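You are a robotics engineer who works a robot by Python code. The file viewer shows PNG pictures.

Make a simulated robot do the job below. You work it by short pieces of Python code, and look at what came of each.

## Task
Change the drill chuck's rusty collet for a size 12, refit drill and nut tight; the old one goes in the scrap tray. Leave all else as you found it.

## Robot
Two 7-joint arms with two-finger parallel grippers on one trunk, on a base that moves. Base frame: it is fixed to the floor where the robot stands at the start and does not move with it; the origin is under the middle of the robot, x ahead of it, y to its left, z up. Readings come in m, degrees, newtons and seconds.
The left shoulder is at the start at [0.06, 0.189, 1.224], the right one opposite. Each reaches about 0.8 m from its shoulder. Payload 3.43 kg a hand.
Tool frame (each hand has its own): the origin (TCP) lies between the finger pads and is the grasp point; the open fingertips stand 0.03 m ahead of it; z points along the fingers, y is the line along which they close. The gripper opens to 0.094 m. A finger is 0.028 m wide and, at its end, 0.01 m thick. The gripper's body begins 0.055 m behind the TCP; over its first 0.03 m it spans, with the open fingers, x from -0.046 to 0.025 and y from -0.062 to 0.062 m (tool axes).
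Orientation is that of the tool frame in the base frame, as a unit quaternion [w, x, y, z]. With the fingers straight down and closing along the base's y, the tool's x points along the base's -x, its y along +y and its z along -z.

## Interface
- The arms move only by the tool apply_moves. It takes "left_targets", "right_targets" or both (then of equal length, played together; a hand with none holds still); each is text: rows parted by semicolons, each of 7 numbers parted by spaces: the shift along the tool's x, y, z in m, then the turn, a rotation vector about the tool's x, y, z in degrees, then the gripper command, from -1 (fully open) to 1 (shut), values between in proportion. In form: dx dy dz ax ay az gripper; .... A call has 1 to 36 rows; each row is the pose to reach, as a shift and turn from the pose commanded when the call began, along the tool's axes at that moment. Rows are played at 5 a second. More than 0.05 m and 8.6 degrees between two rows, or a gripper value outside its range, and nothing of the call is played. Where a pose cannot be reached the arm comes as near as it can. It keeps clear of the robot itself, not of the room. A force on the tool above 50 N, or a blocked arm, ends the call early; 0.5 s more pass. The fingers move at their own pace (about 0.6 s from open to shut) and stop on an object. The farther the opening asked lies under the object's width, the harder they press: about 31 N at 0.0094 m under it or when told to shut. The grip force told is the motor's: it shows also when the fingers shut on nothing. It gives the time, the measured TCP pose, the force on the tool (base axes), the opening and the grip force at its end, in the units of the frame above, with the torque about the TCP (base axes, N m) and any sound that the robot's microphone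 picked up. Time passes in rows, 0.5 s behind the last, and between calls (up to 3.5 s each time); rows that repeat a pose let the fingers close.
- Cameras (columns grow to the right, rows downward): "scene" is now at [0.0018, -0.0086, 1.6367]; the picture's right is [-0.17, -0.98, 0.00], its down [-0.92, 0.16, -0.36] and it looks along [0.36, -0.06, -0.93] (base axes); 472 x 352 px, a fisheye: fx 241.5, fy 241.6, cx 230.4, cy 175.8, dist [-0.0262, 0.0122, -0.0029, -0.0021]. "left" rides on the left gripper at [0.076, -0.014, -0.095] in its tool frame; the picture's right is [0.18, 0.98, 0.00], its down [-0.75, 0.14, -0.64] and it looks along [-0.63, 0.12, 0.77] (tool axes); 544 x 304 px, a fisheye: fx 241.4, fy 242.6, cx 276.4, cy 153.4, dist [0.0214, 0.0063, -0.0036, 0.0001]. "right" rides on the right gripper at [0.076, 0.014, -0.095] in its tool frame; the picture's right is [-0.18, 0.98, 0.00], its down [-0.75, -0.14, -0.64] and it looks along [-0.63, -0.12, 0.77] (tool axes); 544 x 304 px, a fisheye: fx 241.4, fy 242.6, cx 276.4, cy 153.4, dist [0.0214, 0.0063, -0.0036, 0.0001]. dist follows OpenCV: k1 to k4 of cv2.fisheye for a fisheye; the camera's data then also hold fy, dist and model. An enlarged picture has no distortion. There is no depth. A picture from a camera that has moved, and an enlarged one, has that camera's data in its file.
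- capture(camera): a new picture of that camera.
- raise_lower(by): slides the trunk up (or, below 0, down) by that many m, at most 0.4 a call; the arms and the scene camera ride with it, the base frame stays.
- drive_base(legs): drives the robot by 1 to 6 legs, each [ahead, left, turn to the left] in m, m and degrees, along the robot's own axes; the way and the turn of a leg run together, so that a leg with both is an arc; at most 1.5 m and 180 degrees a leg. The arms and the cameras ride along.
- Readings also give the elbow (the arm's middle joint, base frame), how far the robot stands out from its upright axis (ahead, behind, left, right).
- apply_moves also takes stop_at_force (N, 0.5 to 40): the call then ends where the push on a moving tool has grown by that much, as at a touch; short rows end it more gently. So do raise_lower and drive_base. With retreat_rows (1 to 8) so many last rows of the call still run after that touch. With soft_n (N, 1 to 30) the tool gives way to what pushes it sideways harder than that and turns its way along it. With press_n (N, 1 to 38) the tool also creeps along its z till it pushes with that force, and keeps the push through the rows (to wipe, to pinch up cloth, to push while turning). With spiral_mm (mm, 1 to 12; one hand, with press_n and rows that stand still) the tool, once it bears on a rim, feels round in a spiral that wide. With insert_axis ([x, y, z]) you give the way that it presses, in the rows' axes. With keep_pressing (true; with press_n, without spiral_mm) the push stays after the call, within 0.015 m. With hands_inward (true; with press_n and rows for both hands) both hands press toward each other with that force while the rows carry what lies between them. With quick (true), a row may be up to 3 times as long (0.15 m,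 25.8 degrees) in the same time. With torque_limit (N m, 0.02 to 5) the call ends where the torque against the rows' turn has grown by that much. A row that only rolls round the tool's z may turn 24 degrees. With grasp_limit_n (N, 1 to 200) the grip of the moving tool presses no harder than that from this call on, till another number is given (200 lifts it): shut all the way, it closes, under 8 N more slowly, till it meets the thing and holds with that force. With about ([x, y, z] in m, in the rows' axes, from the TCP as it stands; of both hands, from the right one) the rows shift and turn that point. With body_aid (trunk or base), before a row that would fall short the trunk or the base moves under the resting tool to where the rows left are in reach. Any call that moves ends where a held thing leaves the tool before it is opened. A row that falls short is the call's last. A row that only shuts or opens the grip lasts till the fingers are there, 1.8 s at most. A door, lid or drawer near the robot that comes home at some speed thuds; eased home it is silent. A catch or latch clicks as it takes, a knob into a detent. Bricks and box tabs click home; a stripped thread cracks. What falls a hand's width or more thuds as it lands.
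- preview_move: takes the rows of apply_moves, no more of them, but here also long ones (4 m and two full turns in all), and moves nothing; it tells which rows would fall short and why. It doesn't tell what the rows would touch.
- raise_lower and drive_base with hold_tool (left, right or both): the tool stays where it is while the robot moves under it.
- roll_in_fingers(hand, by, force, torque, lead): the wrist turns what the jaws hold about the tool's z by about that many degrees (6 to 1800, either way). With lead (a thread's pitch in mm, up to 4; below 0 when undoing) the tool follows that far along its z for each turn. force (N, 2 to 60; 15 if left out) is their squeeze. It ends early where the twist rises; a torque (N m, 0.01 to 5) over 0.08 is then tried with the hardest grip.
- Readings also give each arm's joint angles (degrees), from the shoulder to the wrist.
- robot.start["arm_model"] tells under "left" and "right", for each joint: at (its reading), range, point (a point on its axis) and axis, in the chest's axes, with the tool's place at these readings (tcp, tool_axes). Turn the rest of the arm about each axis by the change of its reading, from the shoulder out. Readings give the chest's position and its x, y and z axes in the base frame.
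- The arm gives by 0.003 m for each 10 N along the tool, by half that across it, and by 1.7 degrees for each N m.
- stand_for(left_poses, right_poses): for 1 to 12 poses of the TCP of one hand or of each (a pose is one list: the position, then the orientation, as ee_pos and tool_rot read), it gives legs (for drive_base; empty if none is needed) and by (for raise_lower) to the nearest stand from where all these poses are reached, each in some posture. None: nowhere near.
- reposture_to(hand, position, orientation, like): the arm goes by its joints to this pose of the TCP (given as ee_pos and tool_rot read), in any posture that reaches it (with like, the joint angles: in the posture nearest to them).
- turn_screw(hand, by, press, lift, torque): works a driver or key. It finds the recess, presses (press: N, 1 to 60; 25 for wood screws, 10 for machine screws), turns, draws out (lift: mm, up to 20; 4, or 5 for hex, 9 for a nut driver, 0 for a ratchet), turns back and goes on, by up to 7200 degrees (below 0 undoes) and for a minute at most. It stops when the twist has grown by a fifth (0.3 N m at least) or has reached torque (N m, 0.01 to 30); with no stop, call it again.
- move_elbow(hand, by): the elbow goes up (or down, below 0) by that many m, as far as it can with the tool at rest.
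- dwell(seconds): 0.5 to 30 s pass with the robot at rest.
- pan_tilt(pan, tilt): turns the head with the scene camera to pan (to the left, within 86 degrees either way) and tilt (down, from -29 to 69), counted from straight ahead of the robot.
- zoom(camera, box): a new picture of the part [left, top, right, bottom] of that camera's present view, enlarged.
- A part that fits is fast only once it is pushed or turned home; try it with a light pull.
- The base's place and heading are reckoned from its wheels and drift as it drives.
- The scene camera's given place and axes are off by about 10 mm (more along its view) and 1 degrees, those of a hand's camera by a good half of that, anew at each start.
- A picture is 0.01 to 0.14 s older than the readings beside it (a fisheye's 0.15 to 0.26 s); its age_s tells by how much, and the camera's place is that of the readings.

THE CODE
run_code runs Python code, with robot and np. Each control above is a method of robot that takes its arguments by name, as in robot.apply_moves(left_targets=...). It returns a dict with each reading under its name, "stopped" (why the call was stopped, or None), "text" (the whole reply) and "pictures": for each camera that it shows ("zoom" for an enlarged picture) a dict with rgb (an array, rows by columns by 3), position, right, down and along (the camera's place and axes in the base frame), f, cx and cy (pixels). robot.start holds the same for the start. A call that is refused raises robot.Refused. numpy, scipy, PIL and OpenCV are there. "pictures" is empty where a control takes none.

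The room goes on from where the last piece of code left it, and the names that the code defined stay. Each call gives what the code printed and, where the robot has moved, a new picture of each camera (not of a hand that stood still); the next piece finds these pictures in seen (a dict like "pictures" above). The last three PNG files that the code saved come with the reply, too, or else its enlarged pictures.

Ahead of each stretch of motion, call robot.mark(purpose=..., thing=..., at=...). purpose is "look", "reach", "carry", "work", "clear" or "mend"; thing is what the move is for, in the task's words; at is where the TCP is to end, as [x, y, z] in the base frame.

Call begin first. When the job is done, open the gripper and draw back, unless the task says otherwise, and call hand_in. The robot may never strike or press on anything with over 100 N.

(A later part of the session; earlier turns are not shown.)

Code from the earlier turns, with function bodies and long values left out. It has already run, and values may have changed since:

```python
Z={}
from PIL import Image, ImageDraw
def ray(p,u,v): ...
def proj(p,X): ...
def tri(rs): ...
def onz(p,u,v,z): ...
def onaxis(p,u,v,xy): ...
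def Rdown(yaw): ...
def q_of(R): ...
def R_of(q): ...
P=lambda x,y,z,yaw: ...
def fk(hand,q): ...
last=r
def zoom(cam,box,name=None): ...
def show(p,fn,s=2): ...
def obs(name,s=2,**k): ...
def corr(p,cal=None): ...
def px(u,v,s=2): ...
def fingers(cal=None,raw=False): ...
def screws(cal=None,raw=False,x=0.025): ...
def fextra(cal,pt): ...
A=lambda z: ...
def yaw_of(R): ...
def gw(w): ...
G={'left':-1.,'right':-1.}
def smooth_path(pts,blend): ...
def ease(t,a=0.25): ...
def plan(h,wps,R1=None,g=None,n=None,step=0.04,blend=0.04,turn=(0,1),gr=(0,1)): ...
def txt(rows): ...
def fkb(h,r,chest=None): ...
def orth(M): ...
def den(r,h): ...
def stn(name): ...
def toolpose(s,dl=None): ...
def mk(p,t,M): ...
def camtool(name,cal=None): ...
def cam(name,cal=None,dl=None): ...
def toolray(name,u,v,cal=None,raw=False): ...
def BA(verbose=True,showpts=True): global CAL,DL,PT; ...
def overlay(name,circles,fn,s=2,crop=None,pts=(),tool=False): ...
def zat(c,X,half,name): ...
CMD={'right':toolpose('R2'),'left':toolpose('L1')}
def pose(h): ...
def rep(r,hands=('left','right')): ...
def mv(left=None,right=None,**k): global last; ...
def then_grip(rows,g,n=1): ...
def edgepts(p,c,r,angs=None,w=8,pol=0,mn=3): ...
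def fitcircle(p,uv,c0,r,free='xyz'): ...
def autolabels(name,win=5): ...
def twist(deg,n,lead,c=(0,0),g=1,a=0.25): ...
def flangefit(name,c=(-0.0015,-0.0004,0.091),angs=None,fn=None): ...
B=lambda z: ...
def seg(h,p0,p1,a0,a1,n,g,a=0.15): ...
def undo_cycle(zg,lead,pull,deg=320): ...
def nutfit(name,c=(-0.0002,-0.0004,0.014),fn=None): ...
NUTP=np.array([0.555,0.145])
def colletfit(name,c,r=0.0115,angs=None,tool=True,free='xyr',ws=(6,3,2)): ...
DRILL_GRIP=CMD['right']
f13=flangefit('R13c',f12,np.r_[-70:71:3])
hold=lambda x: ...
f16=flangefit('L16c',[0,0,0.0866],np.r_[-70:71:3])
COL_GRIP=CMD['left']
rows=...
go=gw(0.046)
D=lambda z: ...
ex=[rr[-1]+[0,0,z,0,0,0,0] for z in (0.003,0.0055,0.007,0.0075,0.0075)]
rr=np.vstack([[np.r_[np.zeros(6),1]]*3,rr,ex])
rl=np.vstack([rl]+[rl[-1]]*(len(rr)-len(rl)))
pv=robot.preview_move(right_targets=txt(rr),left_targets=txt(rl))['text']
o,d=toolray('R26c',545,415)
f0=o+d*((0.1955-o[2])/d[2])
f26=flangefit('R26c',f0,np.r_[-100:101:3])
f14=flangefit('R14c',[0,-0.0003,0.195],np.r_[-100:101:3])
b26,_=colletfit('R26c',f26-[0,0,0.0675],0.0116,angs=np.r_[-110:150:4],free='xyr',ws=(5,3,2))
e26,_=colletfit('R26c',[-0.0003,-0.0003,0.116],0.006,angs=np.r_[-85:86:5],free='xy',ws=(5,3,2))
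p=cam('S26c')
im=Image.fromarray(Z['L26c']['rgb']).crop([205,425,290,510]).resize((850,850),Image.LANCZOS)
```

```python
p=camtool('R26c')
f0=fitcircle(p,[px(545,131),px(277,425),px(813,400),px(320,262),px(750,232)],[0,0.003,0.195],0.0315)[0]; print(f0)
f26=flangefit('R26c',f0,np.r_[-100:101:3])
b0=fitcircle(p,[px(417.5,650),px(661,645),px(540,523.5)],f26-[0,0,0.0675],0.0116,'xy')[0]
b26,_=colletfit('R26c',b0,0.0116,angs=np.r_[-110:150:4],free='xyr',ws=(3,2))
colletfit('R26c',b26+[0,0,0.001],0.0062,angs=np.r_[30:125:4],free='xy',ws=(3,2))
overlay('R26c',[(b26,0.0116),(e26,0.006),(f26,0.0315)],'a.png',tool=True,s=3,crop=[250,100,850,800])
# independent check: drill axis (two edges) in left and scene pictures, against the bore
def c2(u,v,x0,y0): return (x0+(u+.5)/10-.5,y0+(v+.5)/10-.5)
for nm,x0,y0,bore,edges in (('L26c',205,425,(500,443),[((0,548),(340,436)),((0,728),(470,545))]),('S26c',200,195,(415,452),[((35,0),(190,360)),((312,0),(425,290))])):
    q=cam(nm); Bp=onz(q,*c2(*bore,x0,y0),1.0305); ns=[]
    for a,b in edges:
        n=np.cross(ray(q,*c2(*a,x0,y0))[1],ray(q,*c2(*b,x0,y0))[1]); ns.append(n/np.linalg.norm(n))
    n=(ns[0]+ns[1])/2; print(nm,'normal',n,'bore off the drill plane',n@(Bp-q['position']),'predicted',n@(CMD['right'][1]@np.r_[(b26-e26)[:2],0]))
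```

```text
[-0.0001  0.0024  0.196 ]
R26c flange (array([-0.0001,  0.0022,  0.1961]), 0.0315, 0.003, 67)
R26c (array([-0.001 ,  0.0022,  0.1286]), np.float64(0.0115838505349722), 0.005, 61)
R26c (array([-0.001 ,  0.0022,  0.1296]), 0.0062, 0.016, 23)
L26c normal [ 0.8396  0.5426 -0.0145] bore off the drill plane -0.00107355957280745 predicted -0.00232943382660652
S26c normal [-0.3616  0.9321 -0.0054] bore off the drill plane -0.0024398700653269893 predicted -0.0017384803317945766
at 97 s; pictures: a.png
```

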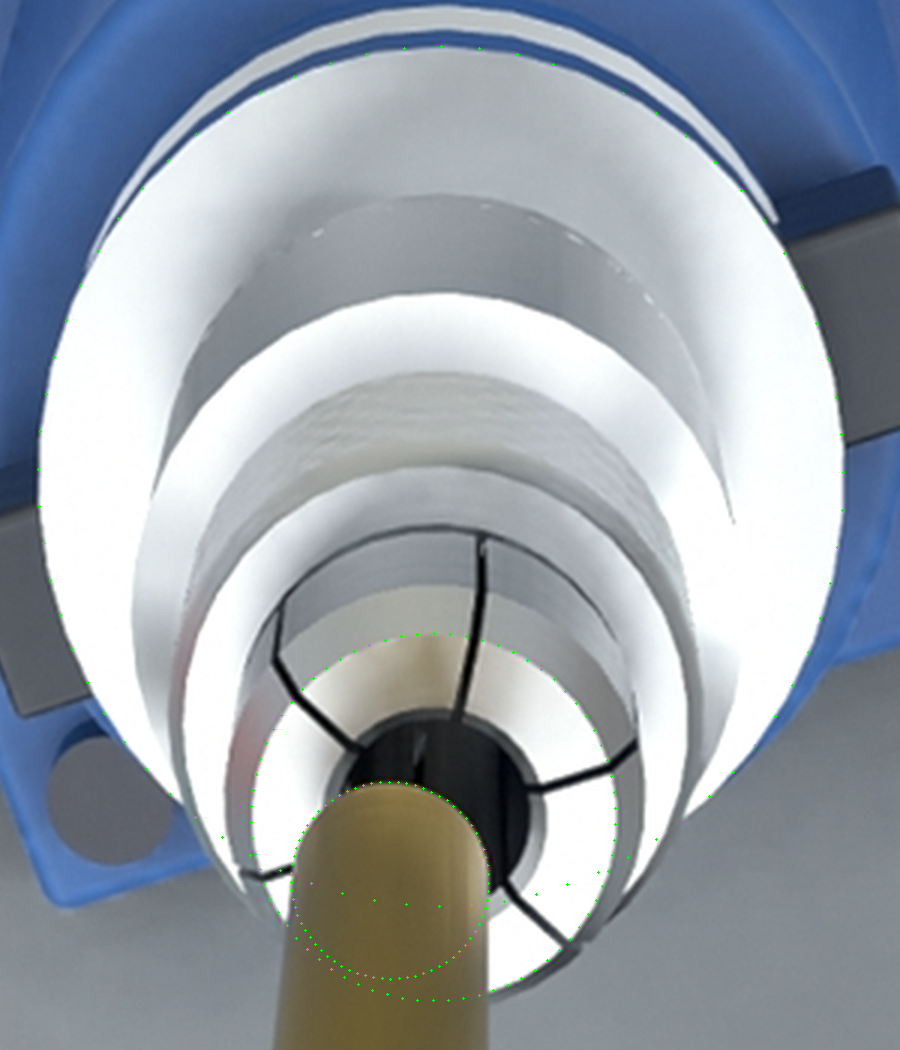

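```python
t,R=CMD['right']
r=mv(right=hold(plan('right',[t+R@np.array([0,0.0024,0.007])],n=4)))
zat('right',A(1.02),48,'R27c')
p=camtool('R27c')
c=np.array([0,0,0.189])
for w in (9,5):
    c=fitcircle(p,edgepts(p,c,0.0315,np.r_[-100:-49:3,50:101:3],w=w,pol=-1,mn=10),c,0.0315,'xy')[0]
f27=flangefit('R27c',c,np.r_[-100:101:3])
b27,_=colletfit('R27c',f27-[0.0009,0,0.0675],0.0116,angs=np.r_[-110:120:4],free='xyr',ws=(3,2))
overlay('R27c',[(b27,0.0116),(e26,0.006),(f27,0.0315)],'a.png',tool=True,s=3,crop=[250,100,850,800])
```

```text
t 98.9 stopped: None trunk [-0.937, 0.053]
right [0.6428 0.2934 1.1527] cmd [0.6436 0.2927 1.1515] yaw -179.9 z [-0.001  0.002 -1.   ] F [0.3, -1.2, -0.6] M [0.0, -0.03, 0.0] w 0.0115 gf 31.3 q [-37.5, 35.7, 29.5, 71.2, 0.1, 43.6, -136.0]
  > right joints allow a turn about the tool's z of: [300.0, -30.0]
R27c flange (array([ 0.0001, -0.002 ,  0.1883]), 0.0315, 0.008, 67)
R27c (array([-0.0009, -0.002 ,  0.1208]), np.float64(0.011586440547190324), 0.009, 55)
at 99 s; pictures: scene, right, a.png
```

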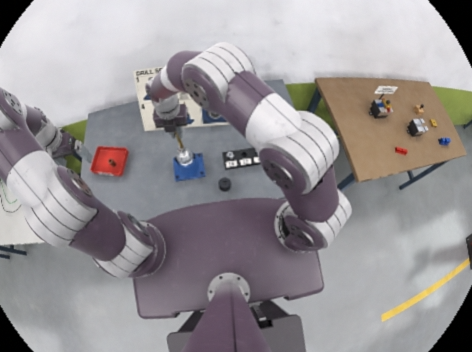

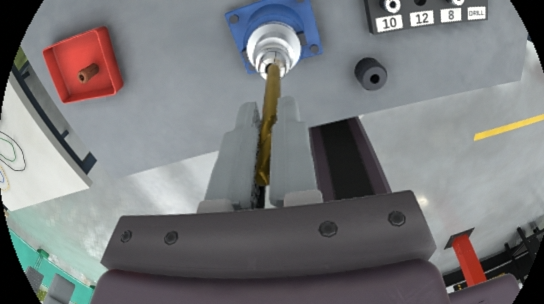

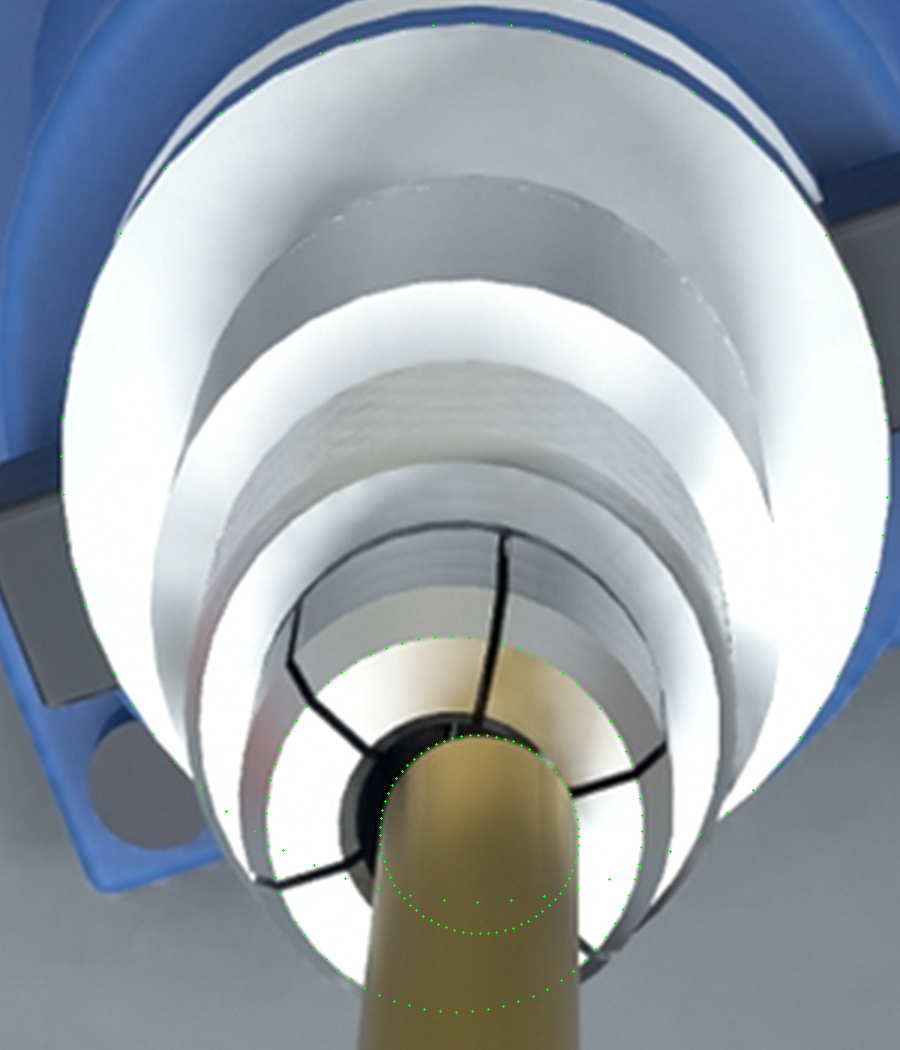

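```python
def borefit(nm,z):
    zat('right',A(1.02),48,nm); p=camtool(nm); c=np.array([0,0,z])
    for w in (9,5):
        c=fitcircle(p,edgepts(p,c,0.0315,np.r_[-100:-49:3,50:101:3],w=w,pol=-1,mn=10),c,0.0315,'xy')[0]
    f=flangefit(nm,c,np.r_[-100:101:3])
    b,_=colletfit(nm,f-[0.0009,0,0.0675],0.0116,angs=np.r_[-110:120:4],free='xyr',ws=(3,2))
    overlay(nm,[(b,0.0116),(f,0.0315)],'a.png',tool=True,s=3,crop=[250,100,850,800]); return f,b
t,R=CMD['right']
r=mv(right=hold(plan('right',[t+R@np.array([0,-0.0013,0.001])],n=3)))
f28,b28=borefit('R28c',0.1873)
```

```text
t 99.8 stopped: None trunk [-0.937, 0.053]
right [0.643  0.2941 1.1514] cmd [0.6436 0.294  1.1505] yaw -179.9 z [-0.002  0.001 -1.   ] F [-0.7, -0.2, -1.2] M [0.0, 0.0, 0.01] w 0.0115 gf 30.7 q [-37.5, 35.9, 29.5, 71.0, 0.1, 43.7, -135.9]
  > right joints allow a turn about the tool's z of: [300.0, -30.0]
R28c flange (array([ 0.0022, -0.0023,  0.1906]), 0.0315, 0.119, 38)
R28c (array([ 0.0012, -0.0023,  0.1231]), np.float64(0.011660487799822275), 0.119, 29)
at 100 s; pictures: scene, a.png
```

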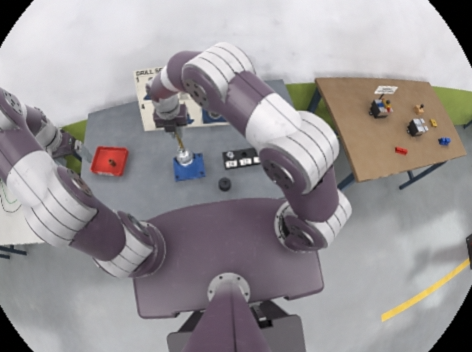

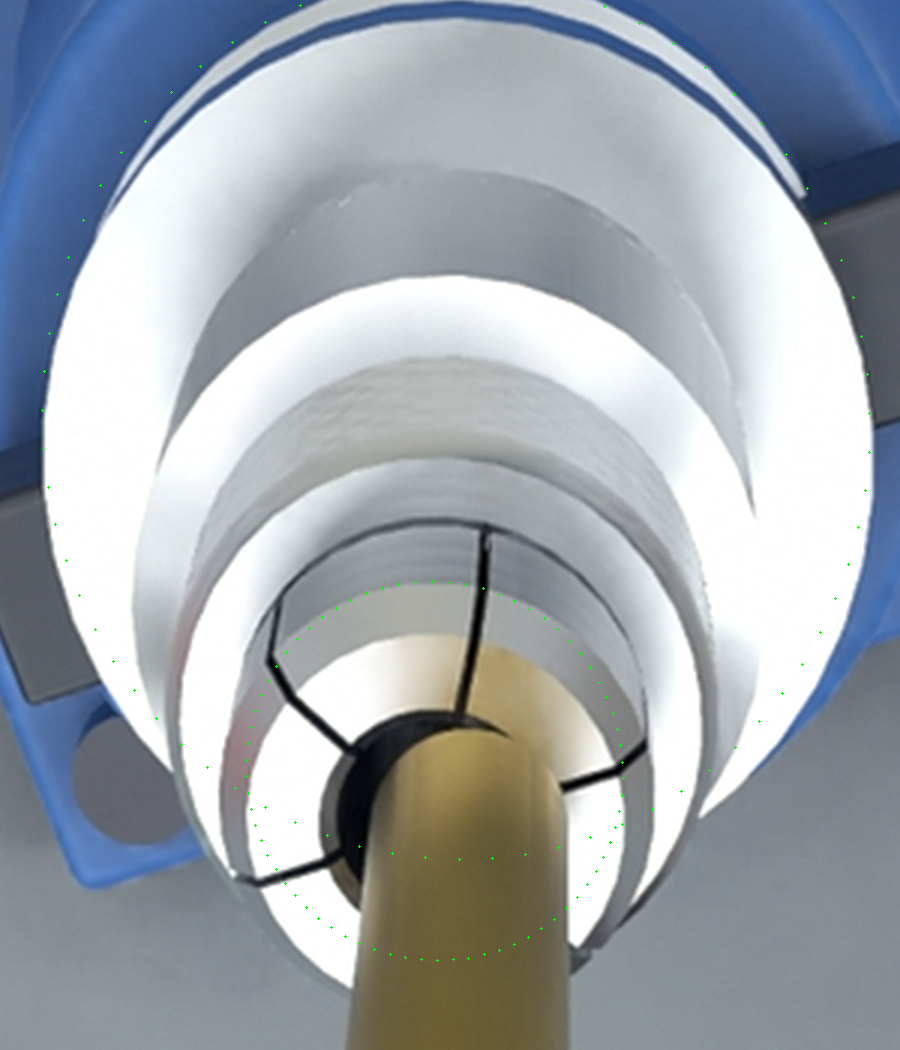

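```python
def borefit(nm,z):
    zat('right',A(1.02),48,nm); p=camtool(nm); c=np.array([0,-0.001,z])
    for w in (12,5):
        c=fitcircle(p,edgepts(p,c,0.0315,np.r_[-100:-79:2,80:101:2],w=w,pol=-1,mn=10),c,0.0315,'y')[0]
    f=flangefit(nm,c,np.r_[-100:101:3])
    b,_=colletfit(nm,f-[0.0009,0,0.0675],0.0116,angs=np.r_[-110:120:4],free='xyr',ws=(3,2))
    overlay(nm,[(b,0.0116),(f,0.0315)],'a.png',tool=True,s=3,crop=[250,100,850,800]); return f,b
borefit('R28c',0.1873)
t,R=CMD['right']
r=mv(right=hold(plan('right',[t+R@np.array([0,-0.0015,0.0003])],n=3)))
f29,b29=borefit('R29c',0.187)
```

```text
R28c flange (array([ 0.    , -0.0025,  0.188 ]), 0.0315, 0.045, 67)
R28c (array([-0.001 , -0.0026,  0.1205]), np.float64(0.01158259433121549), 0.008, 55)
t 100.7 stopped: None trunk [-0.937, 0.053]
right [0.6435 0.2964 1.1509] cmd [0.6436 0.2955 1.1502] yaw -179.9 z [-0.002  0.001 -1.   ] F [0.4, -0.4, -1.1] M [-0.07, -0.02, 0.01] w 0.0115 gf 30.9 q [-37.7, 36.4, 29.3, 70.5, 0.1, 43.9, -135.7]
  > right joints allow a turn about the tool's z of: [300.0, -30.0]
R29c flange (array([-0.0003,  0.0001,  0.1876]), 0.0315, 0.016, 67)
R29c (array([-0.0012,  0.0001,  0.1201]), np.float64(0.011574817931756411), 0.005, 55)
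at 101 s; pictures: scene, a.png
```

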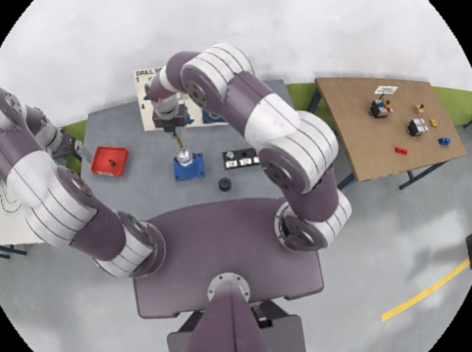

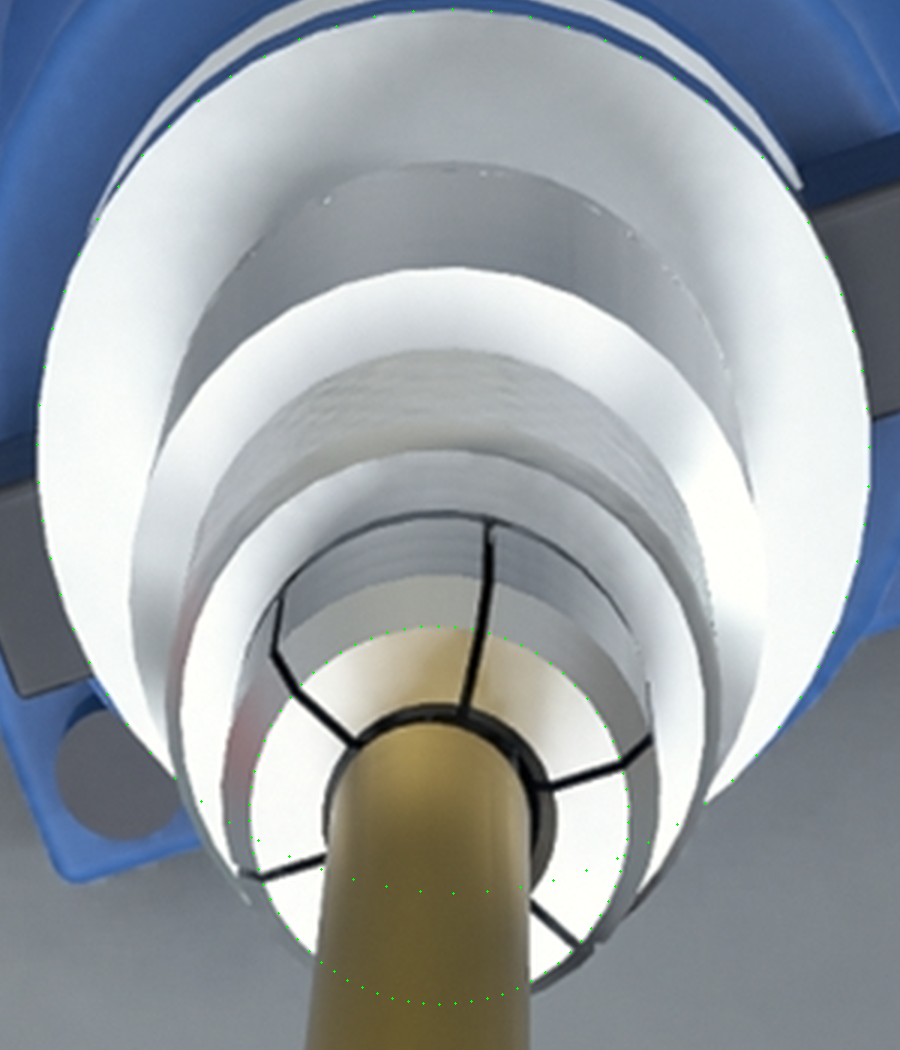

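```python
zs=[0.002,0.004,0.007,0.011,0.016,0.021,0.026,0.031,0.036,0.041,0.046,0.051,0.056,0.060,0.063,0.065,0.067,0.069,0.071]
rows=[[0,min(z/0.011,1)*0.0003,z,0,0,0,1] for z in zs]
t0,R0_=CMD['right']
r=mv(right=rows,stop_at_force=8)
show(zat('right',A(1.04),85,'R30c'),'a.png'); f30=flangefit('R30c',[-0.0001,-0.0005,den(last,'right')[0][2]-0.9639],np.r_[-70:71:3]); print('at first',f13)
show(zat('left',A(1.02),45,'L30c'),'b.png')
```

```text
t 105.2 stopped: stopped in row 19 (right hand): the force on the tool changed by as much as was asked; the commanded pose now lies on the row's line, as far along as the tool got trunk [-0.937, 0.053]
right [0.6451 0.2965 1.0849] cmd [0.6451 0.2965 1.0849] yaw -179.9 z [-0.002 -0.    -1.   ] F [-0.5, -0.4, -1.1] M [-0.07, -0.02, -0.01] w 0.0115 gf 30.7 q [-37.7, 44.7, 31.1, 66.7, 0.0, 37.6, -135.7]
  > right joints allow a turn about the tool's z of: [300.0, -30.0]
  > stopped in row 19 (right hand): the force on the tool changed by as much as was asked; the commanded pose now lies on the row's line, as far along as the tool got
R30c flange (array([-0.0003, -0.0001,  0.1205]), 0.0315, 0.011, 47)
at first [-0.0001 -0.0005  0.1206]
at 105 s; pictures: scene, right, a.png, b.png
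```

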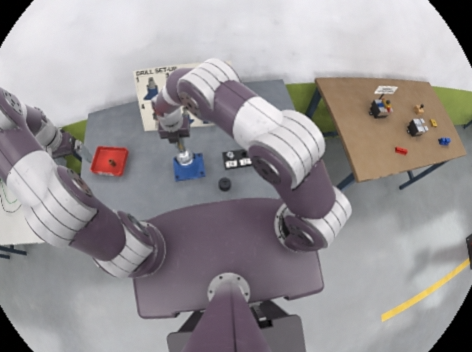

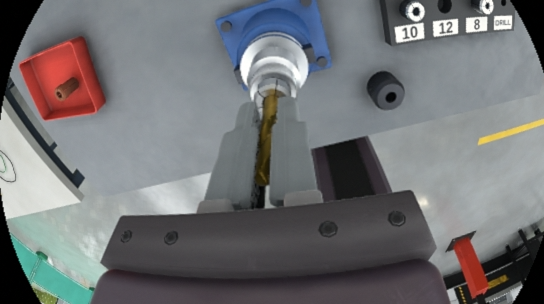

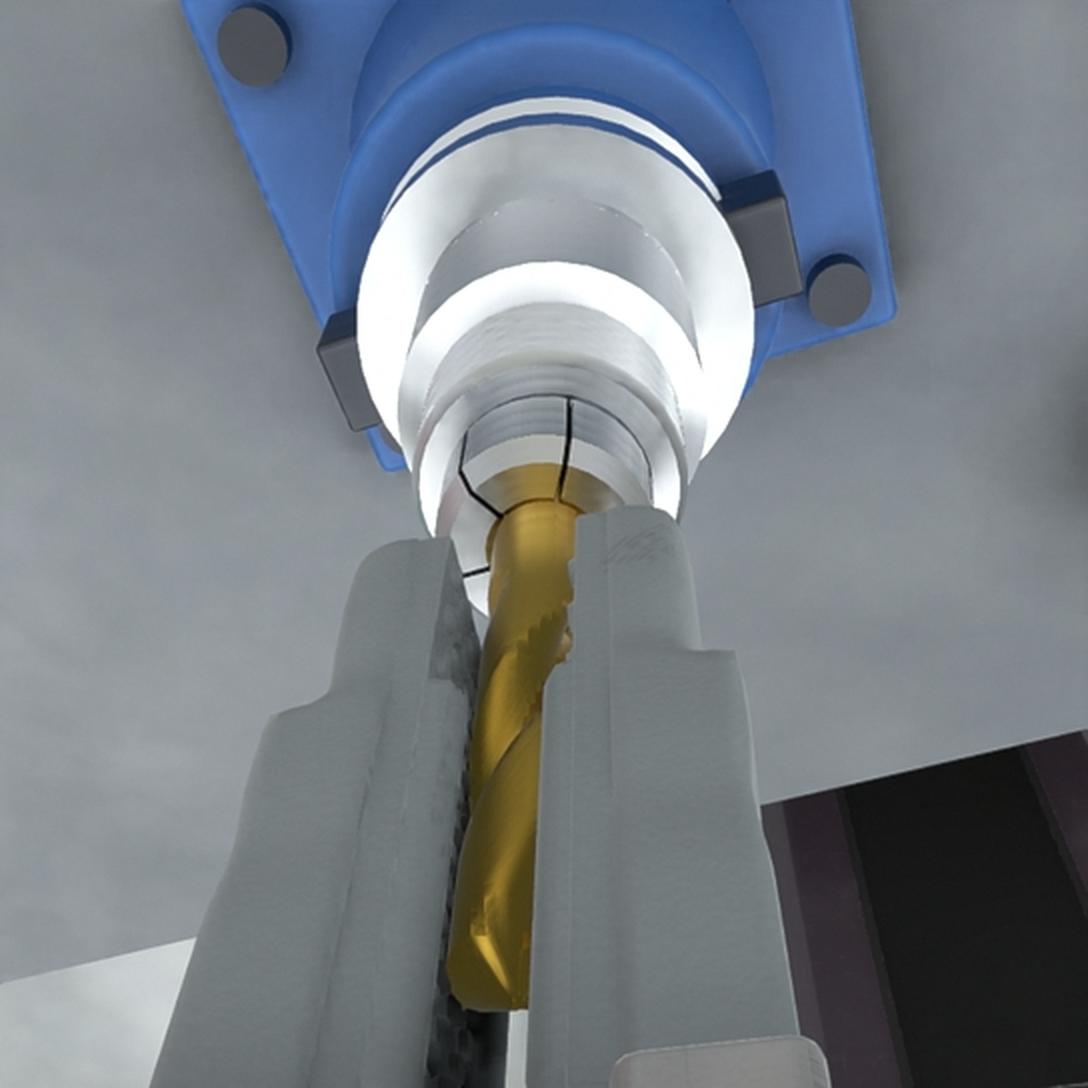

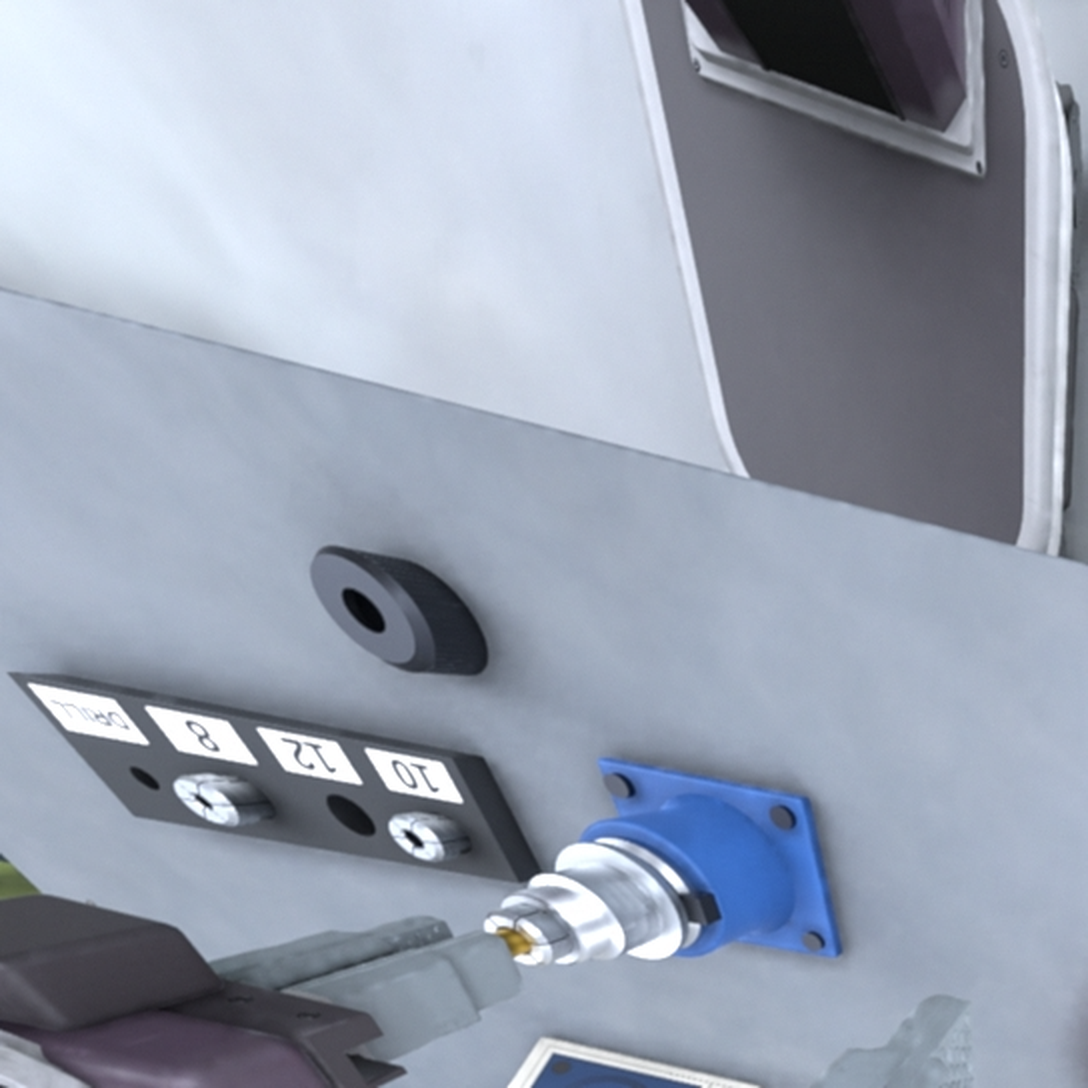

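```python
CMD['right']=(np.array([0.6436,0.2952,1.0845]),R0_)
robot.mark(purpose='reach',thing='nut',at=[0.555,0.145,0.899])
go=gw(0.04); G['right']=go
rows=np.vstack([np.r_[np.zeros(6),go],plan('right',[B(1.17),np.r_[NUTP,1.17],np.r_[NUTP,0.9015]],Rdown(180),g=gw(0.07),gr=(0,0.3),blend=[0.04,0.12],n=19)])
rows=np.vstack([rows]+[rows[-1]+[0,0,z,0,0,0,0] for z in(0.002,0.003,0.003)])
print(robot.preview_move(right_targets=txt(rows))['text'])
r=mv(right=rows)
zat('right',np.r_[NUTP,0.88],90,'R31c'); n31=nutfit('R31c',(-0.0004,-0.0004,0.012),fn='a.png')
show(zat('scene',A(1.04),28,'S31c'),'b.png')
```

```text
every row is in reach
t 110.2 stopped: None trunk [-0.937, 0.053]
right [0.5554 0.1458 0.8985] cmd [0.555  0.145  0.8985] yaw -179.9 z [ 0.     0.001 -1.   ] F [0.9, -0.1, -0.5] M [0.0, -0.01, 0.01] w 0.0703 gf 0.1 q [-29.1, 49.0, 65.5, 62.2, -1.0, 3.3, -143.3]
  > right joints allow a turn about the tool's z of: [360.0, -190.0]
R31c nut top in tool (array([-0.0004, -0.0003,  0.0132]), 0.021, 0.047, 94)
at 110 s; pictures: scene, right, a.png, b.png
```

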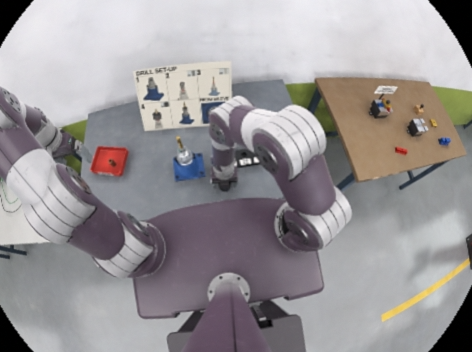

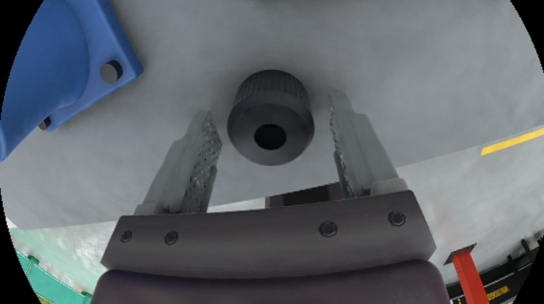

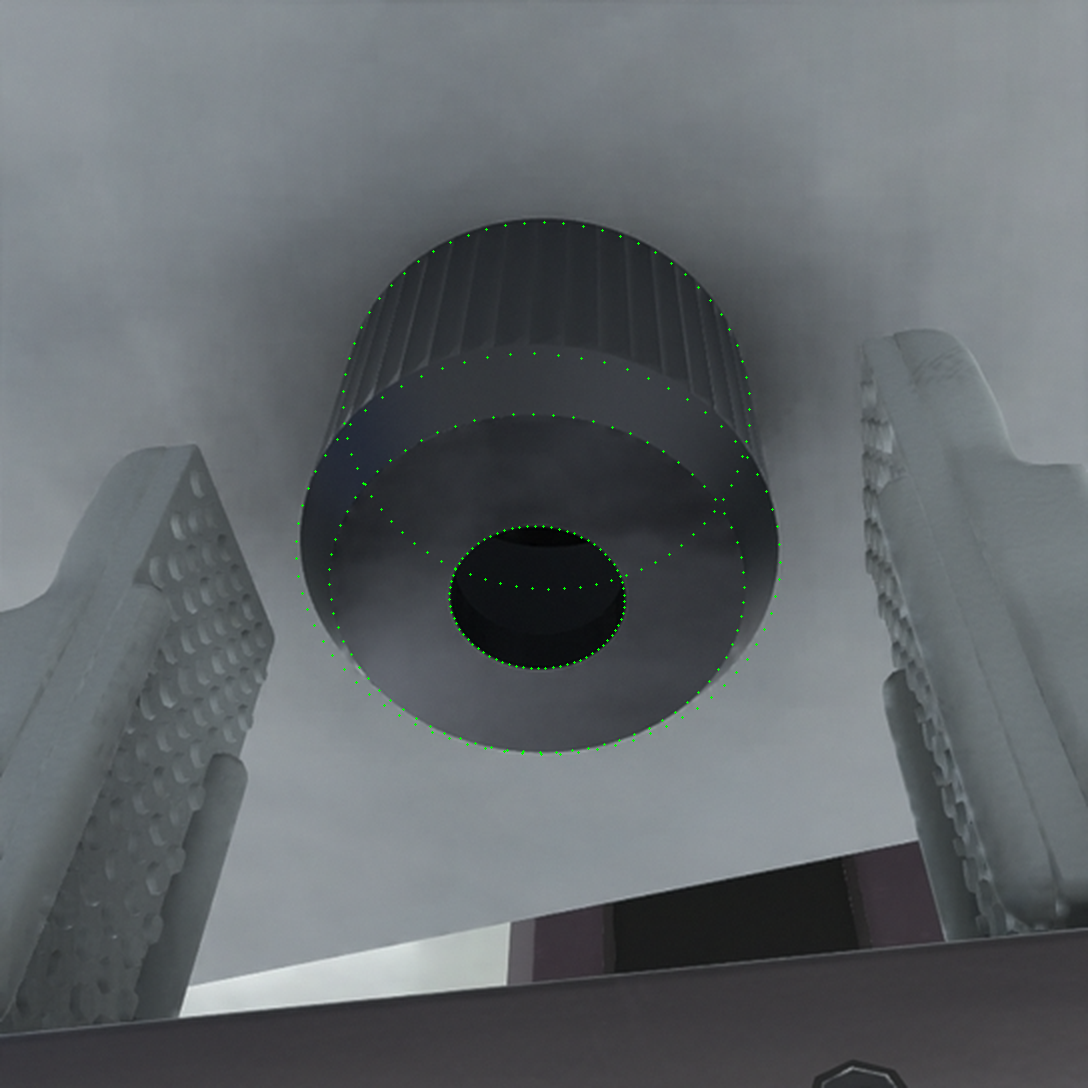

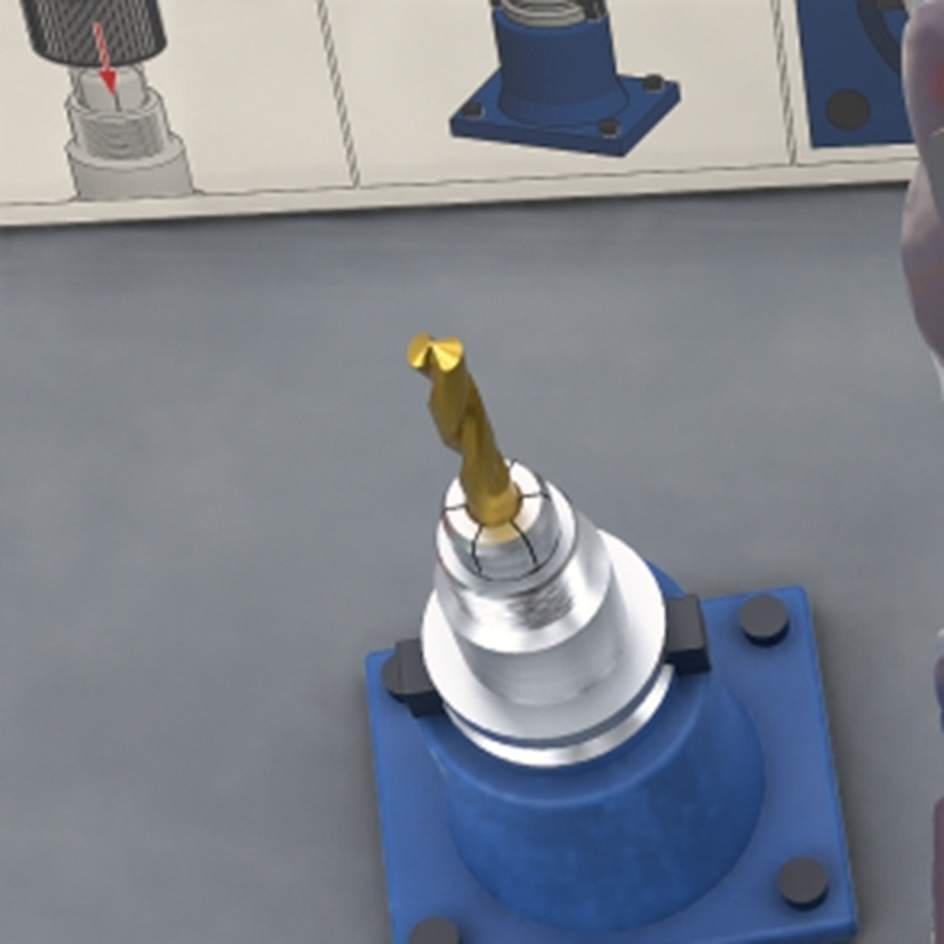

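```python
robot.mark(purpose='carry',thing='nut',at=list(B(1.058)))
G['right']=1; AXC=np.array([0.6436,0.295])
rows=np.vstack([np.r_[np.zeros(6),1],np.r_[np.zeros(6),1],plan('right',[np.r_[NUTP,1.19],B(1.19),B(1.143)],Rdown(200),blend=[0.12,0.03],n=19,turn=(0.2,0.9))])
rows=np.vstack([rows]+[rows[-1]+[0,0,z,0,0,0,0] for z in(0.003,0.0055,0.007,0.007)])
pv=robot.preview_move(right_targets=txt(rows))['text']; print(pv)
if 'every row' in pv:
    r=mv(right=rows)
    zat('right',A(1.07),90,'R32c'); n32=nutfit('R32c',n31,fn='b.png')
    p=camtool('R32c'); c=np.array([0,0,0.172])
    for w in (9,4): c=fitcircle(p,edgepts(p,c,0.0315,np.r_[-100:-79:2,80:101:2],w=w,pol=-1,mn=10),c,0.0315,'y')[0]
    f32=flangefit('R32c',c,np.r_[-100:101:3],fn='a.png')
```

```text
every row is in reach
t 115.7 stopped: None trunk [-0.937, 0.053]
right [0.6431 0.2962 1.135 ] cmd [0.6436 0.295  1.136 ] yaw -160.1 z [-0.005 -0.    -1.   ] F [-0.6, -0.5, -3.0] M [0.0, -0.01, -0.01] w 0.0493 gf 31.5 q [-37.7, 34.6, 38.3, 62.9, 0.3, 44.5, -155.7]
  > right joints allow a turn about the tool's z of: [320.0, -10.0]
R32c nut top in tool (array([-0.0006, -0.0004,  0.0128]), 0.021, 0.007, 93)
R32c flange (array([0.0005, 0.0008, 0.1716]), 0.0315, 0.014, 66)
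at 116 s; pictures: scene, right, b.png, a.png
```

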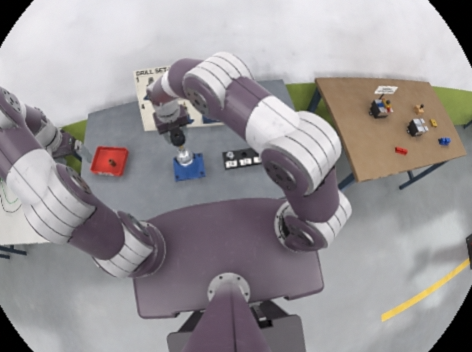

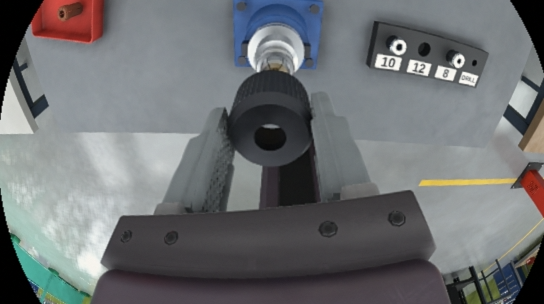

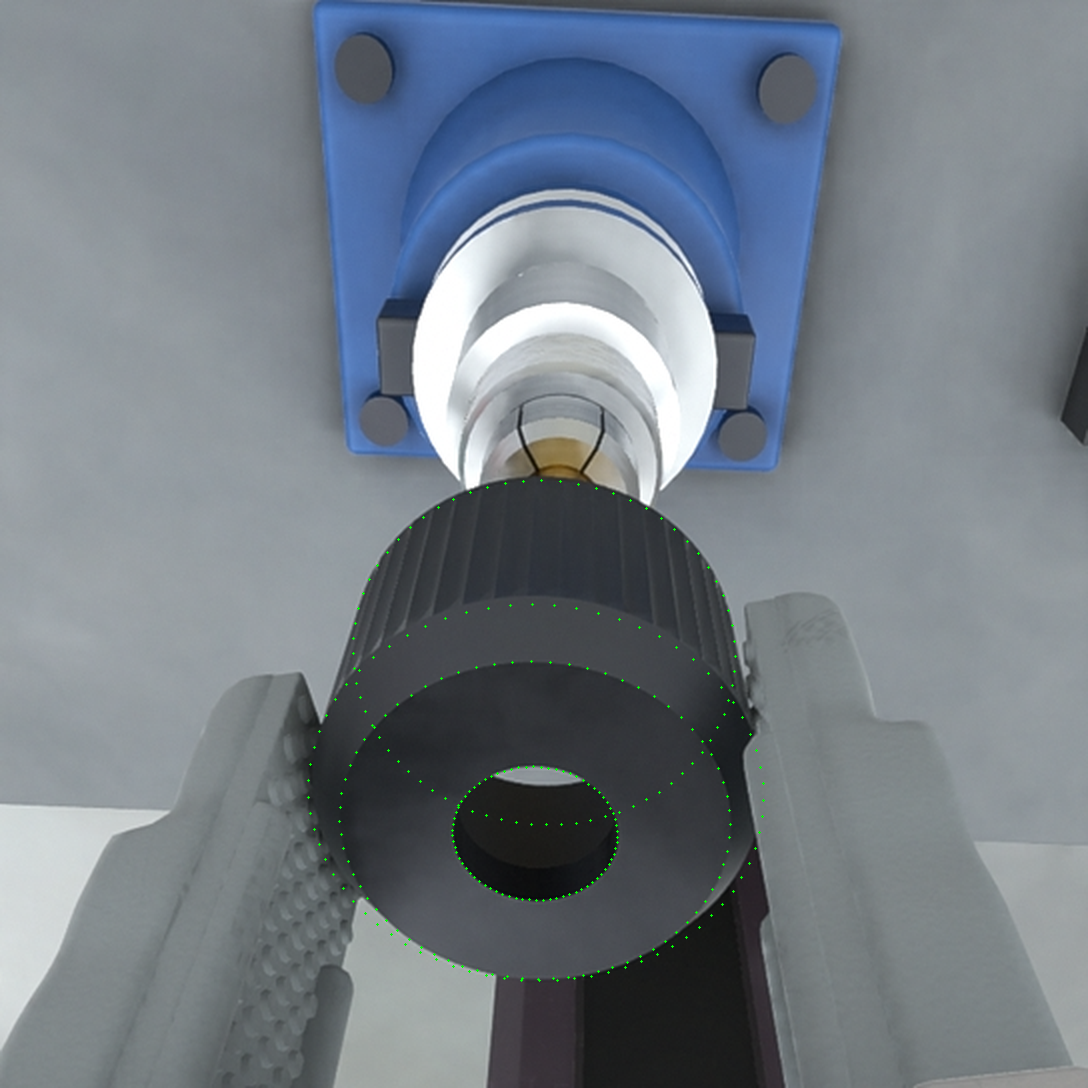

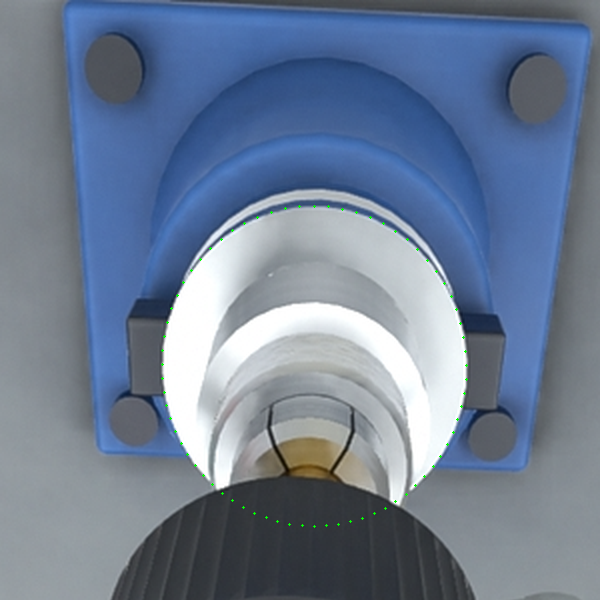

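```python
t0,R0_=CMD['right']
zs=list(np.arange(0.005,0.0651,0.005))+[0.069,0.072,0.075,0.077,0.079,0.081,0.083]
rows=[[0.0003,0.0002,z,0,0,0,1] for z in zs]
r=mv(right=rows,stop_at_force=6)
def nutstate(nm,nz,fn='a.png'):
    show(zat('right',A(1.01),90,nm),fn); n=nutfit(nm,(-0.0005,-0.0004,nz)); f=flangefit(nm,[0,-0.0003,den(last,'right')[0][2]-0.9637]); rise=f[2]-n[2]-0.0751; print('above tight height: %.2f mm'%(rise*1000)); return n,f,rise
n33,f33,rise=nutstate('R33c',0.0128)
```

```text
t 120.3 stopped: stopped in row 20 (right hand): the force on the tool changed by as much as was asked; the commanded pose now lies on the row's line, as far along as the tool got trunk [-0.937, 0.053]
right [0.6431 0.2957 1.0579] cmd [0.6431 0.2957 1.0579] yaw -160.1 z [-0.004 -0.001 -1.   ] F [-0.5, -0.6, -3.3] M [-0.03, -0.01, 0.0] w 0.0493 gf 30.8 q [-37.7, 45.2, 39.6, 58.0, 0.2, 37.5, -155.7]
  > right joints allow a turn about the tool's z of: [320.0, -10.0]
  > stopped in row 20 (right hand): the force on the tool changed by as much as was asked; the commanded pose now lies on the row's line, as far along as the tool got
R33c nut top in tool (array([-0.0009, -0.0004,  0.0132]), 0.021, 0.05, 92)
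R33c flange (array([-0.0002, -0.0004,  0.0941]), 0.0315, 0.008, 50)
above tight height: 5.81 mm
at 120 s; pictures: scene, right, a.png
```

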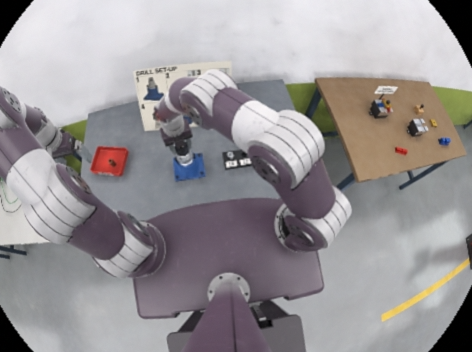

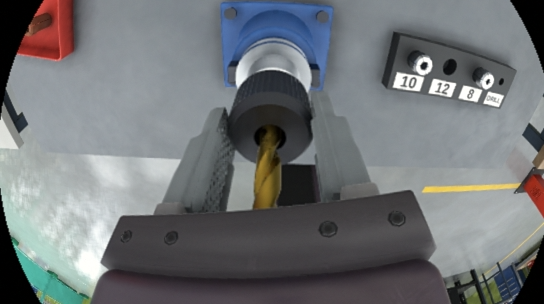

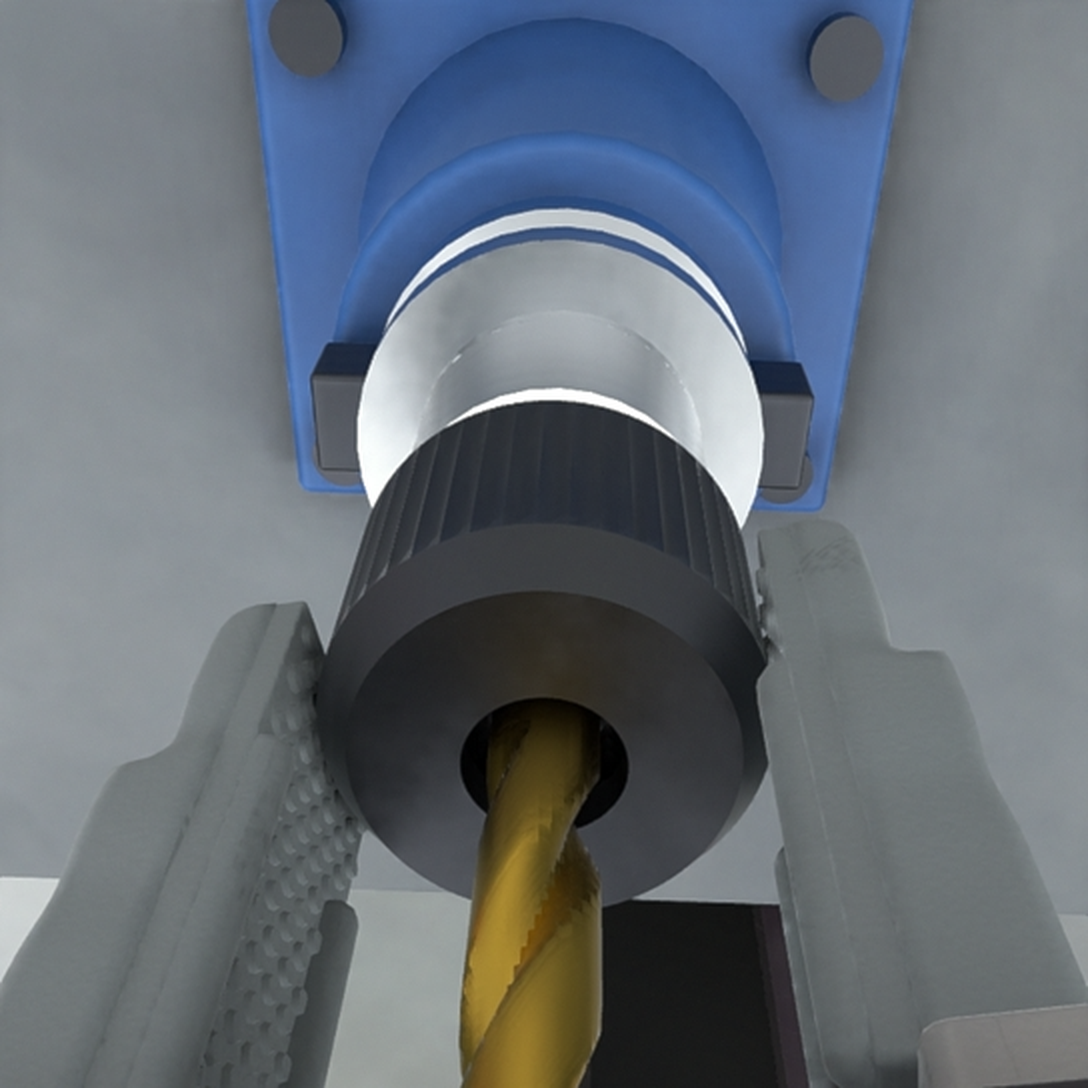

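```python
CMD['right']=(np.r_[(t0+R0_@[0.0003,0.0002,0])[:2],1.058],R0_)
robot.mark(purpose='work',thing='nut',at=list(B(1.054)))
t,R=CMD['right']
rows=[np.r_[0,0,0.0018,0,0,0,1]]+seg('right',t-[0,0,0.0018],B(1.058-0.0018-0.00133),0,320,18,1,0.2)
r=mv(right=rows,torque_limit=0.4); ON=320
n34,f34,rise=nutstate('R34c',0.013)
```

```text
t 124.6 stopped: None trunk [-0.937, 0.053]
right [0.6432 0.2956 1.0558] cmd [0.6436 0.295  1.0549] yaw -120.1 z [ 0.001  0.001 -1.   ] F [-0.6, 0.5, 2.6] M [-0.01, -0.02, 0.03] w 0.0493 gf 31.0 q [-37.7, 46.4, 36.9, 60.6, -0.1, 36.1, 164.5]
  > right joints allow a turn about the tool's z of: [0.0, -330.0]
R34c nut top in tool (array([-0.0006, -0.0004,  0.0129]), 0.021, 0.045, 77)
R34c flange (array([-0.0005, -0.0004,  0.0928]), 0.0315, 0.005, 49)
above tight height: 4.72 mm
at 125 s; pictures: scene, right, a.png
```

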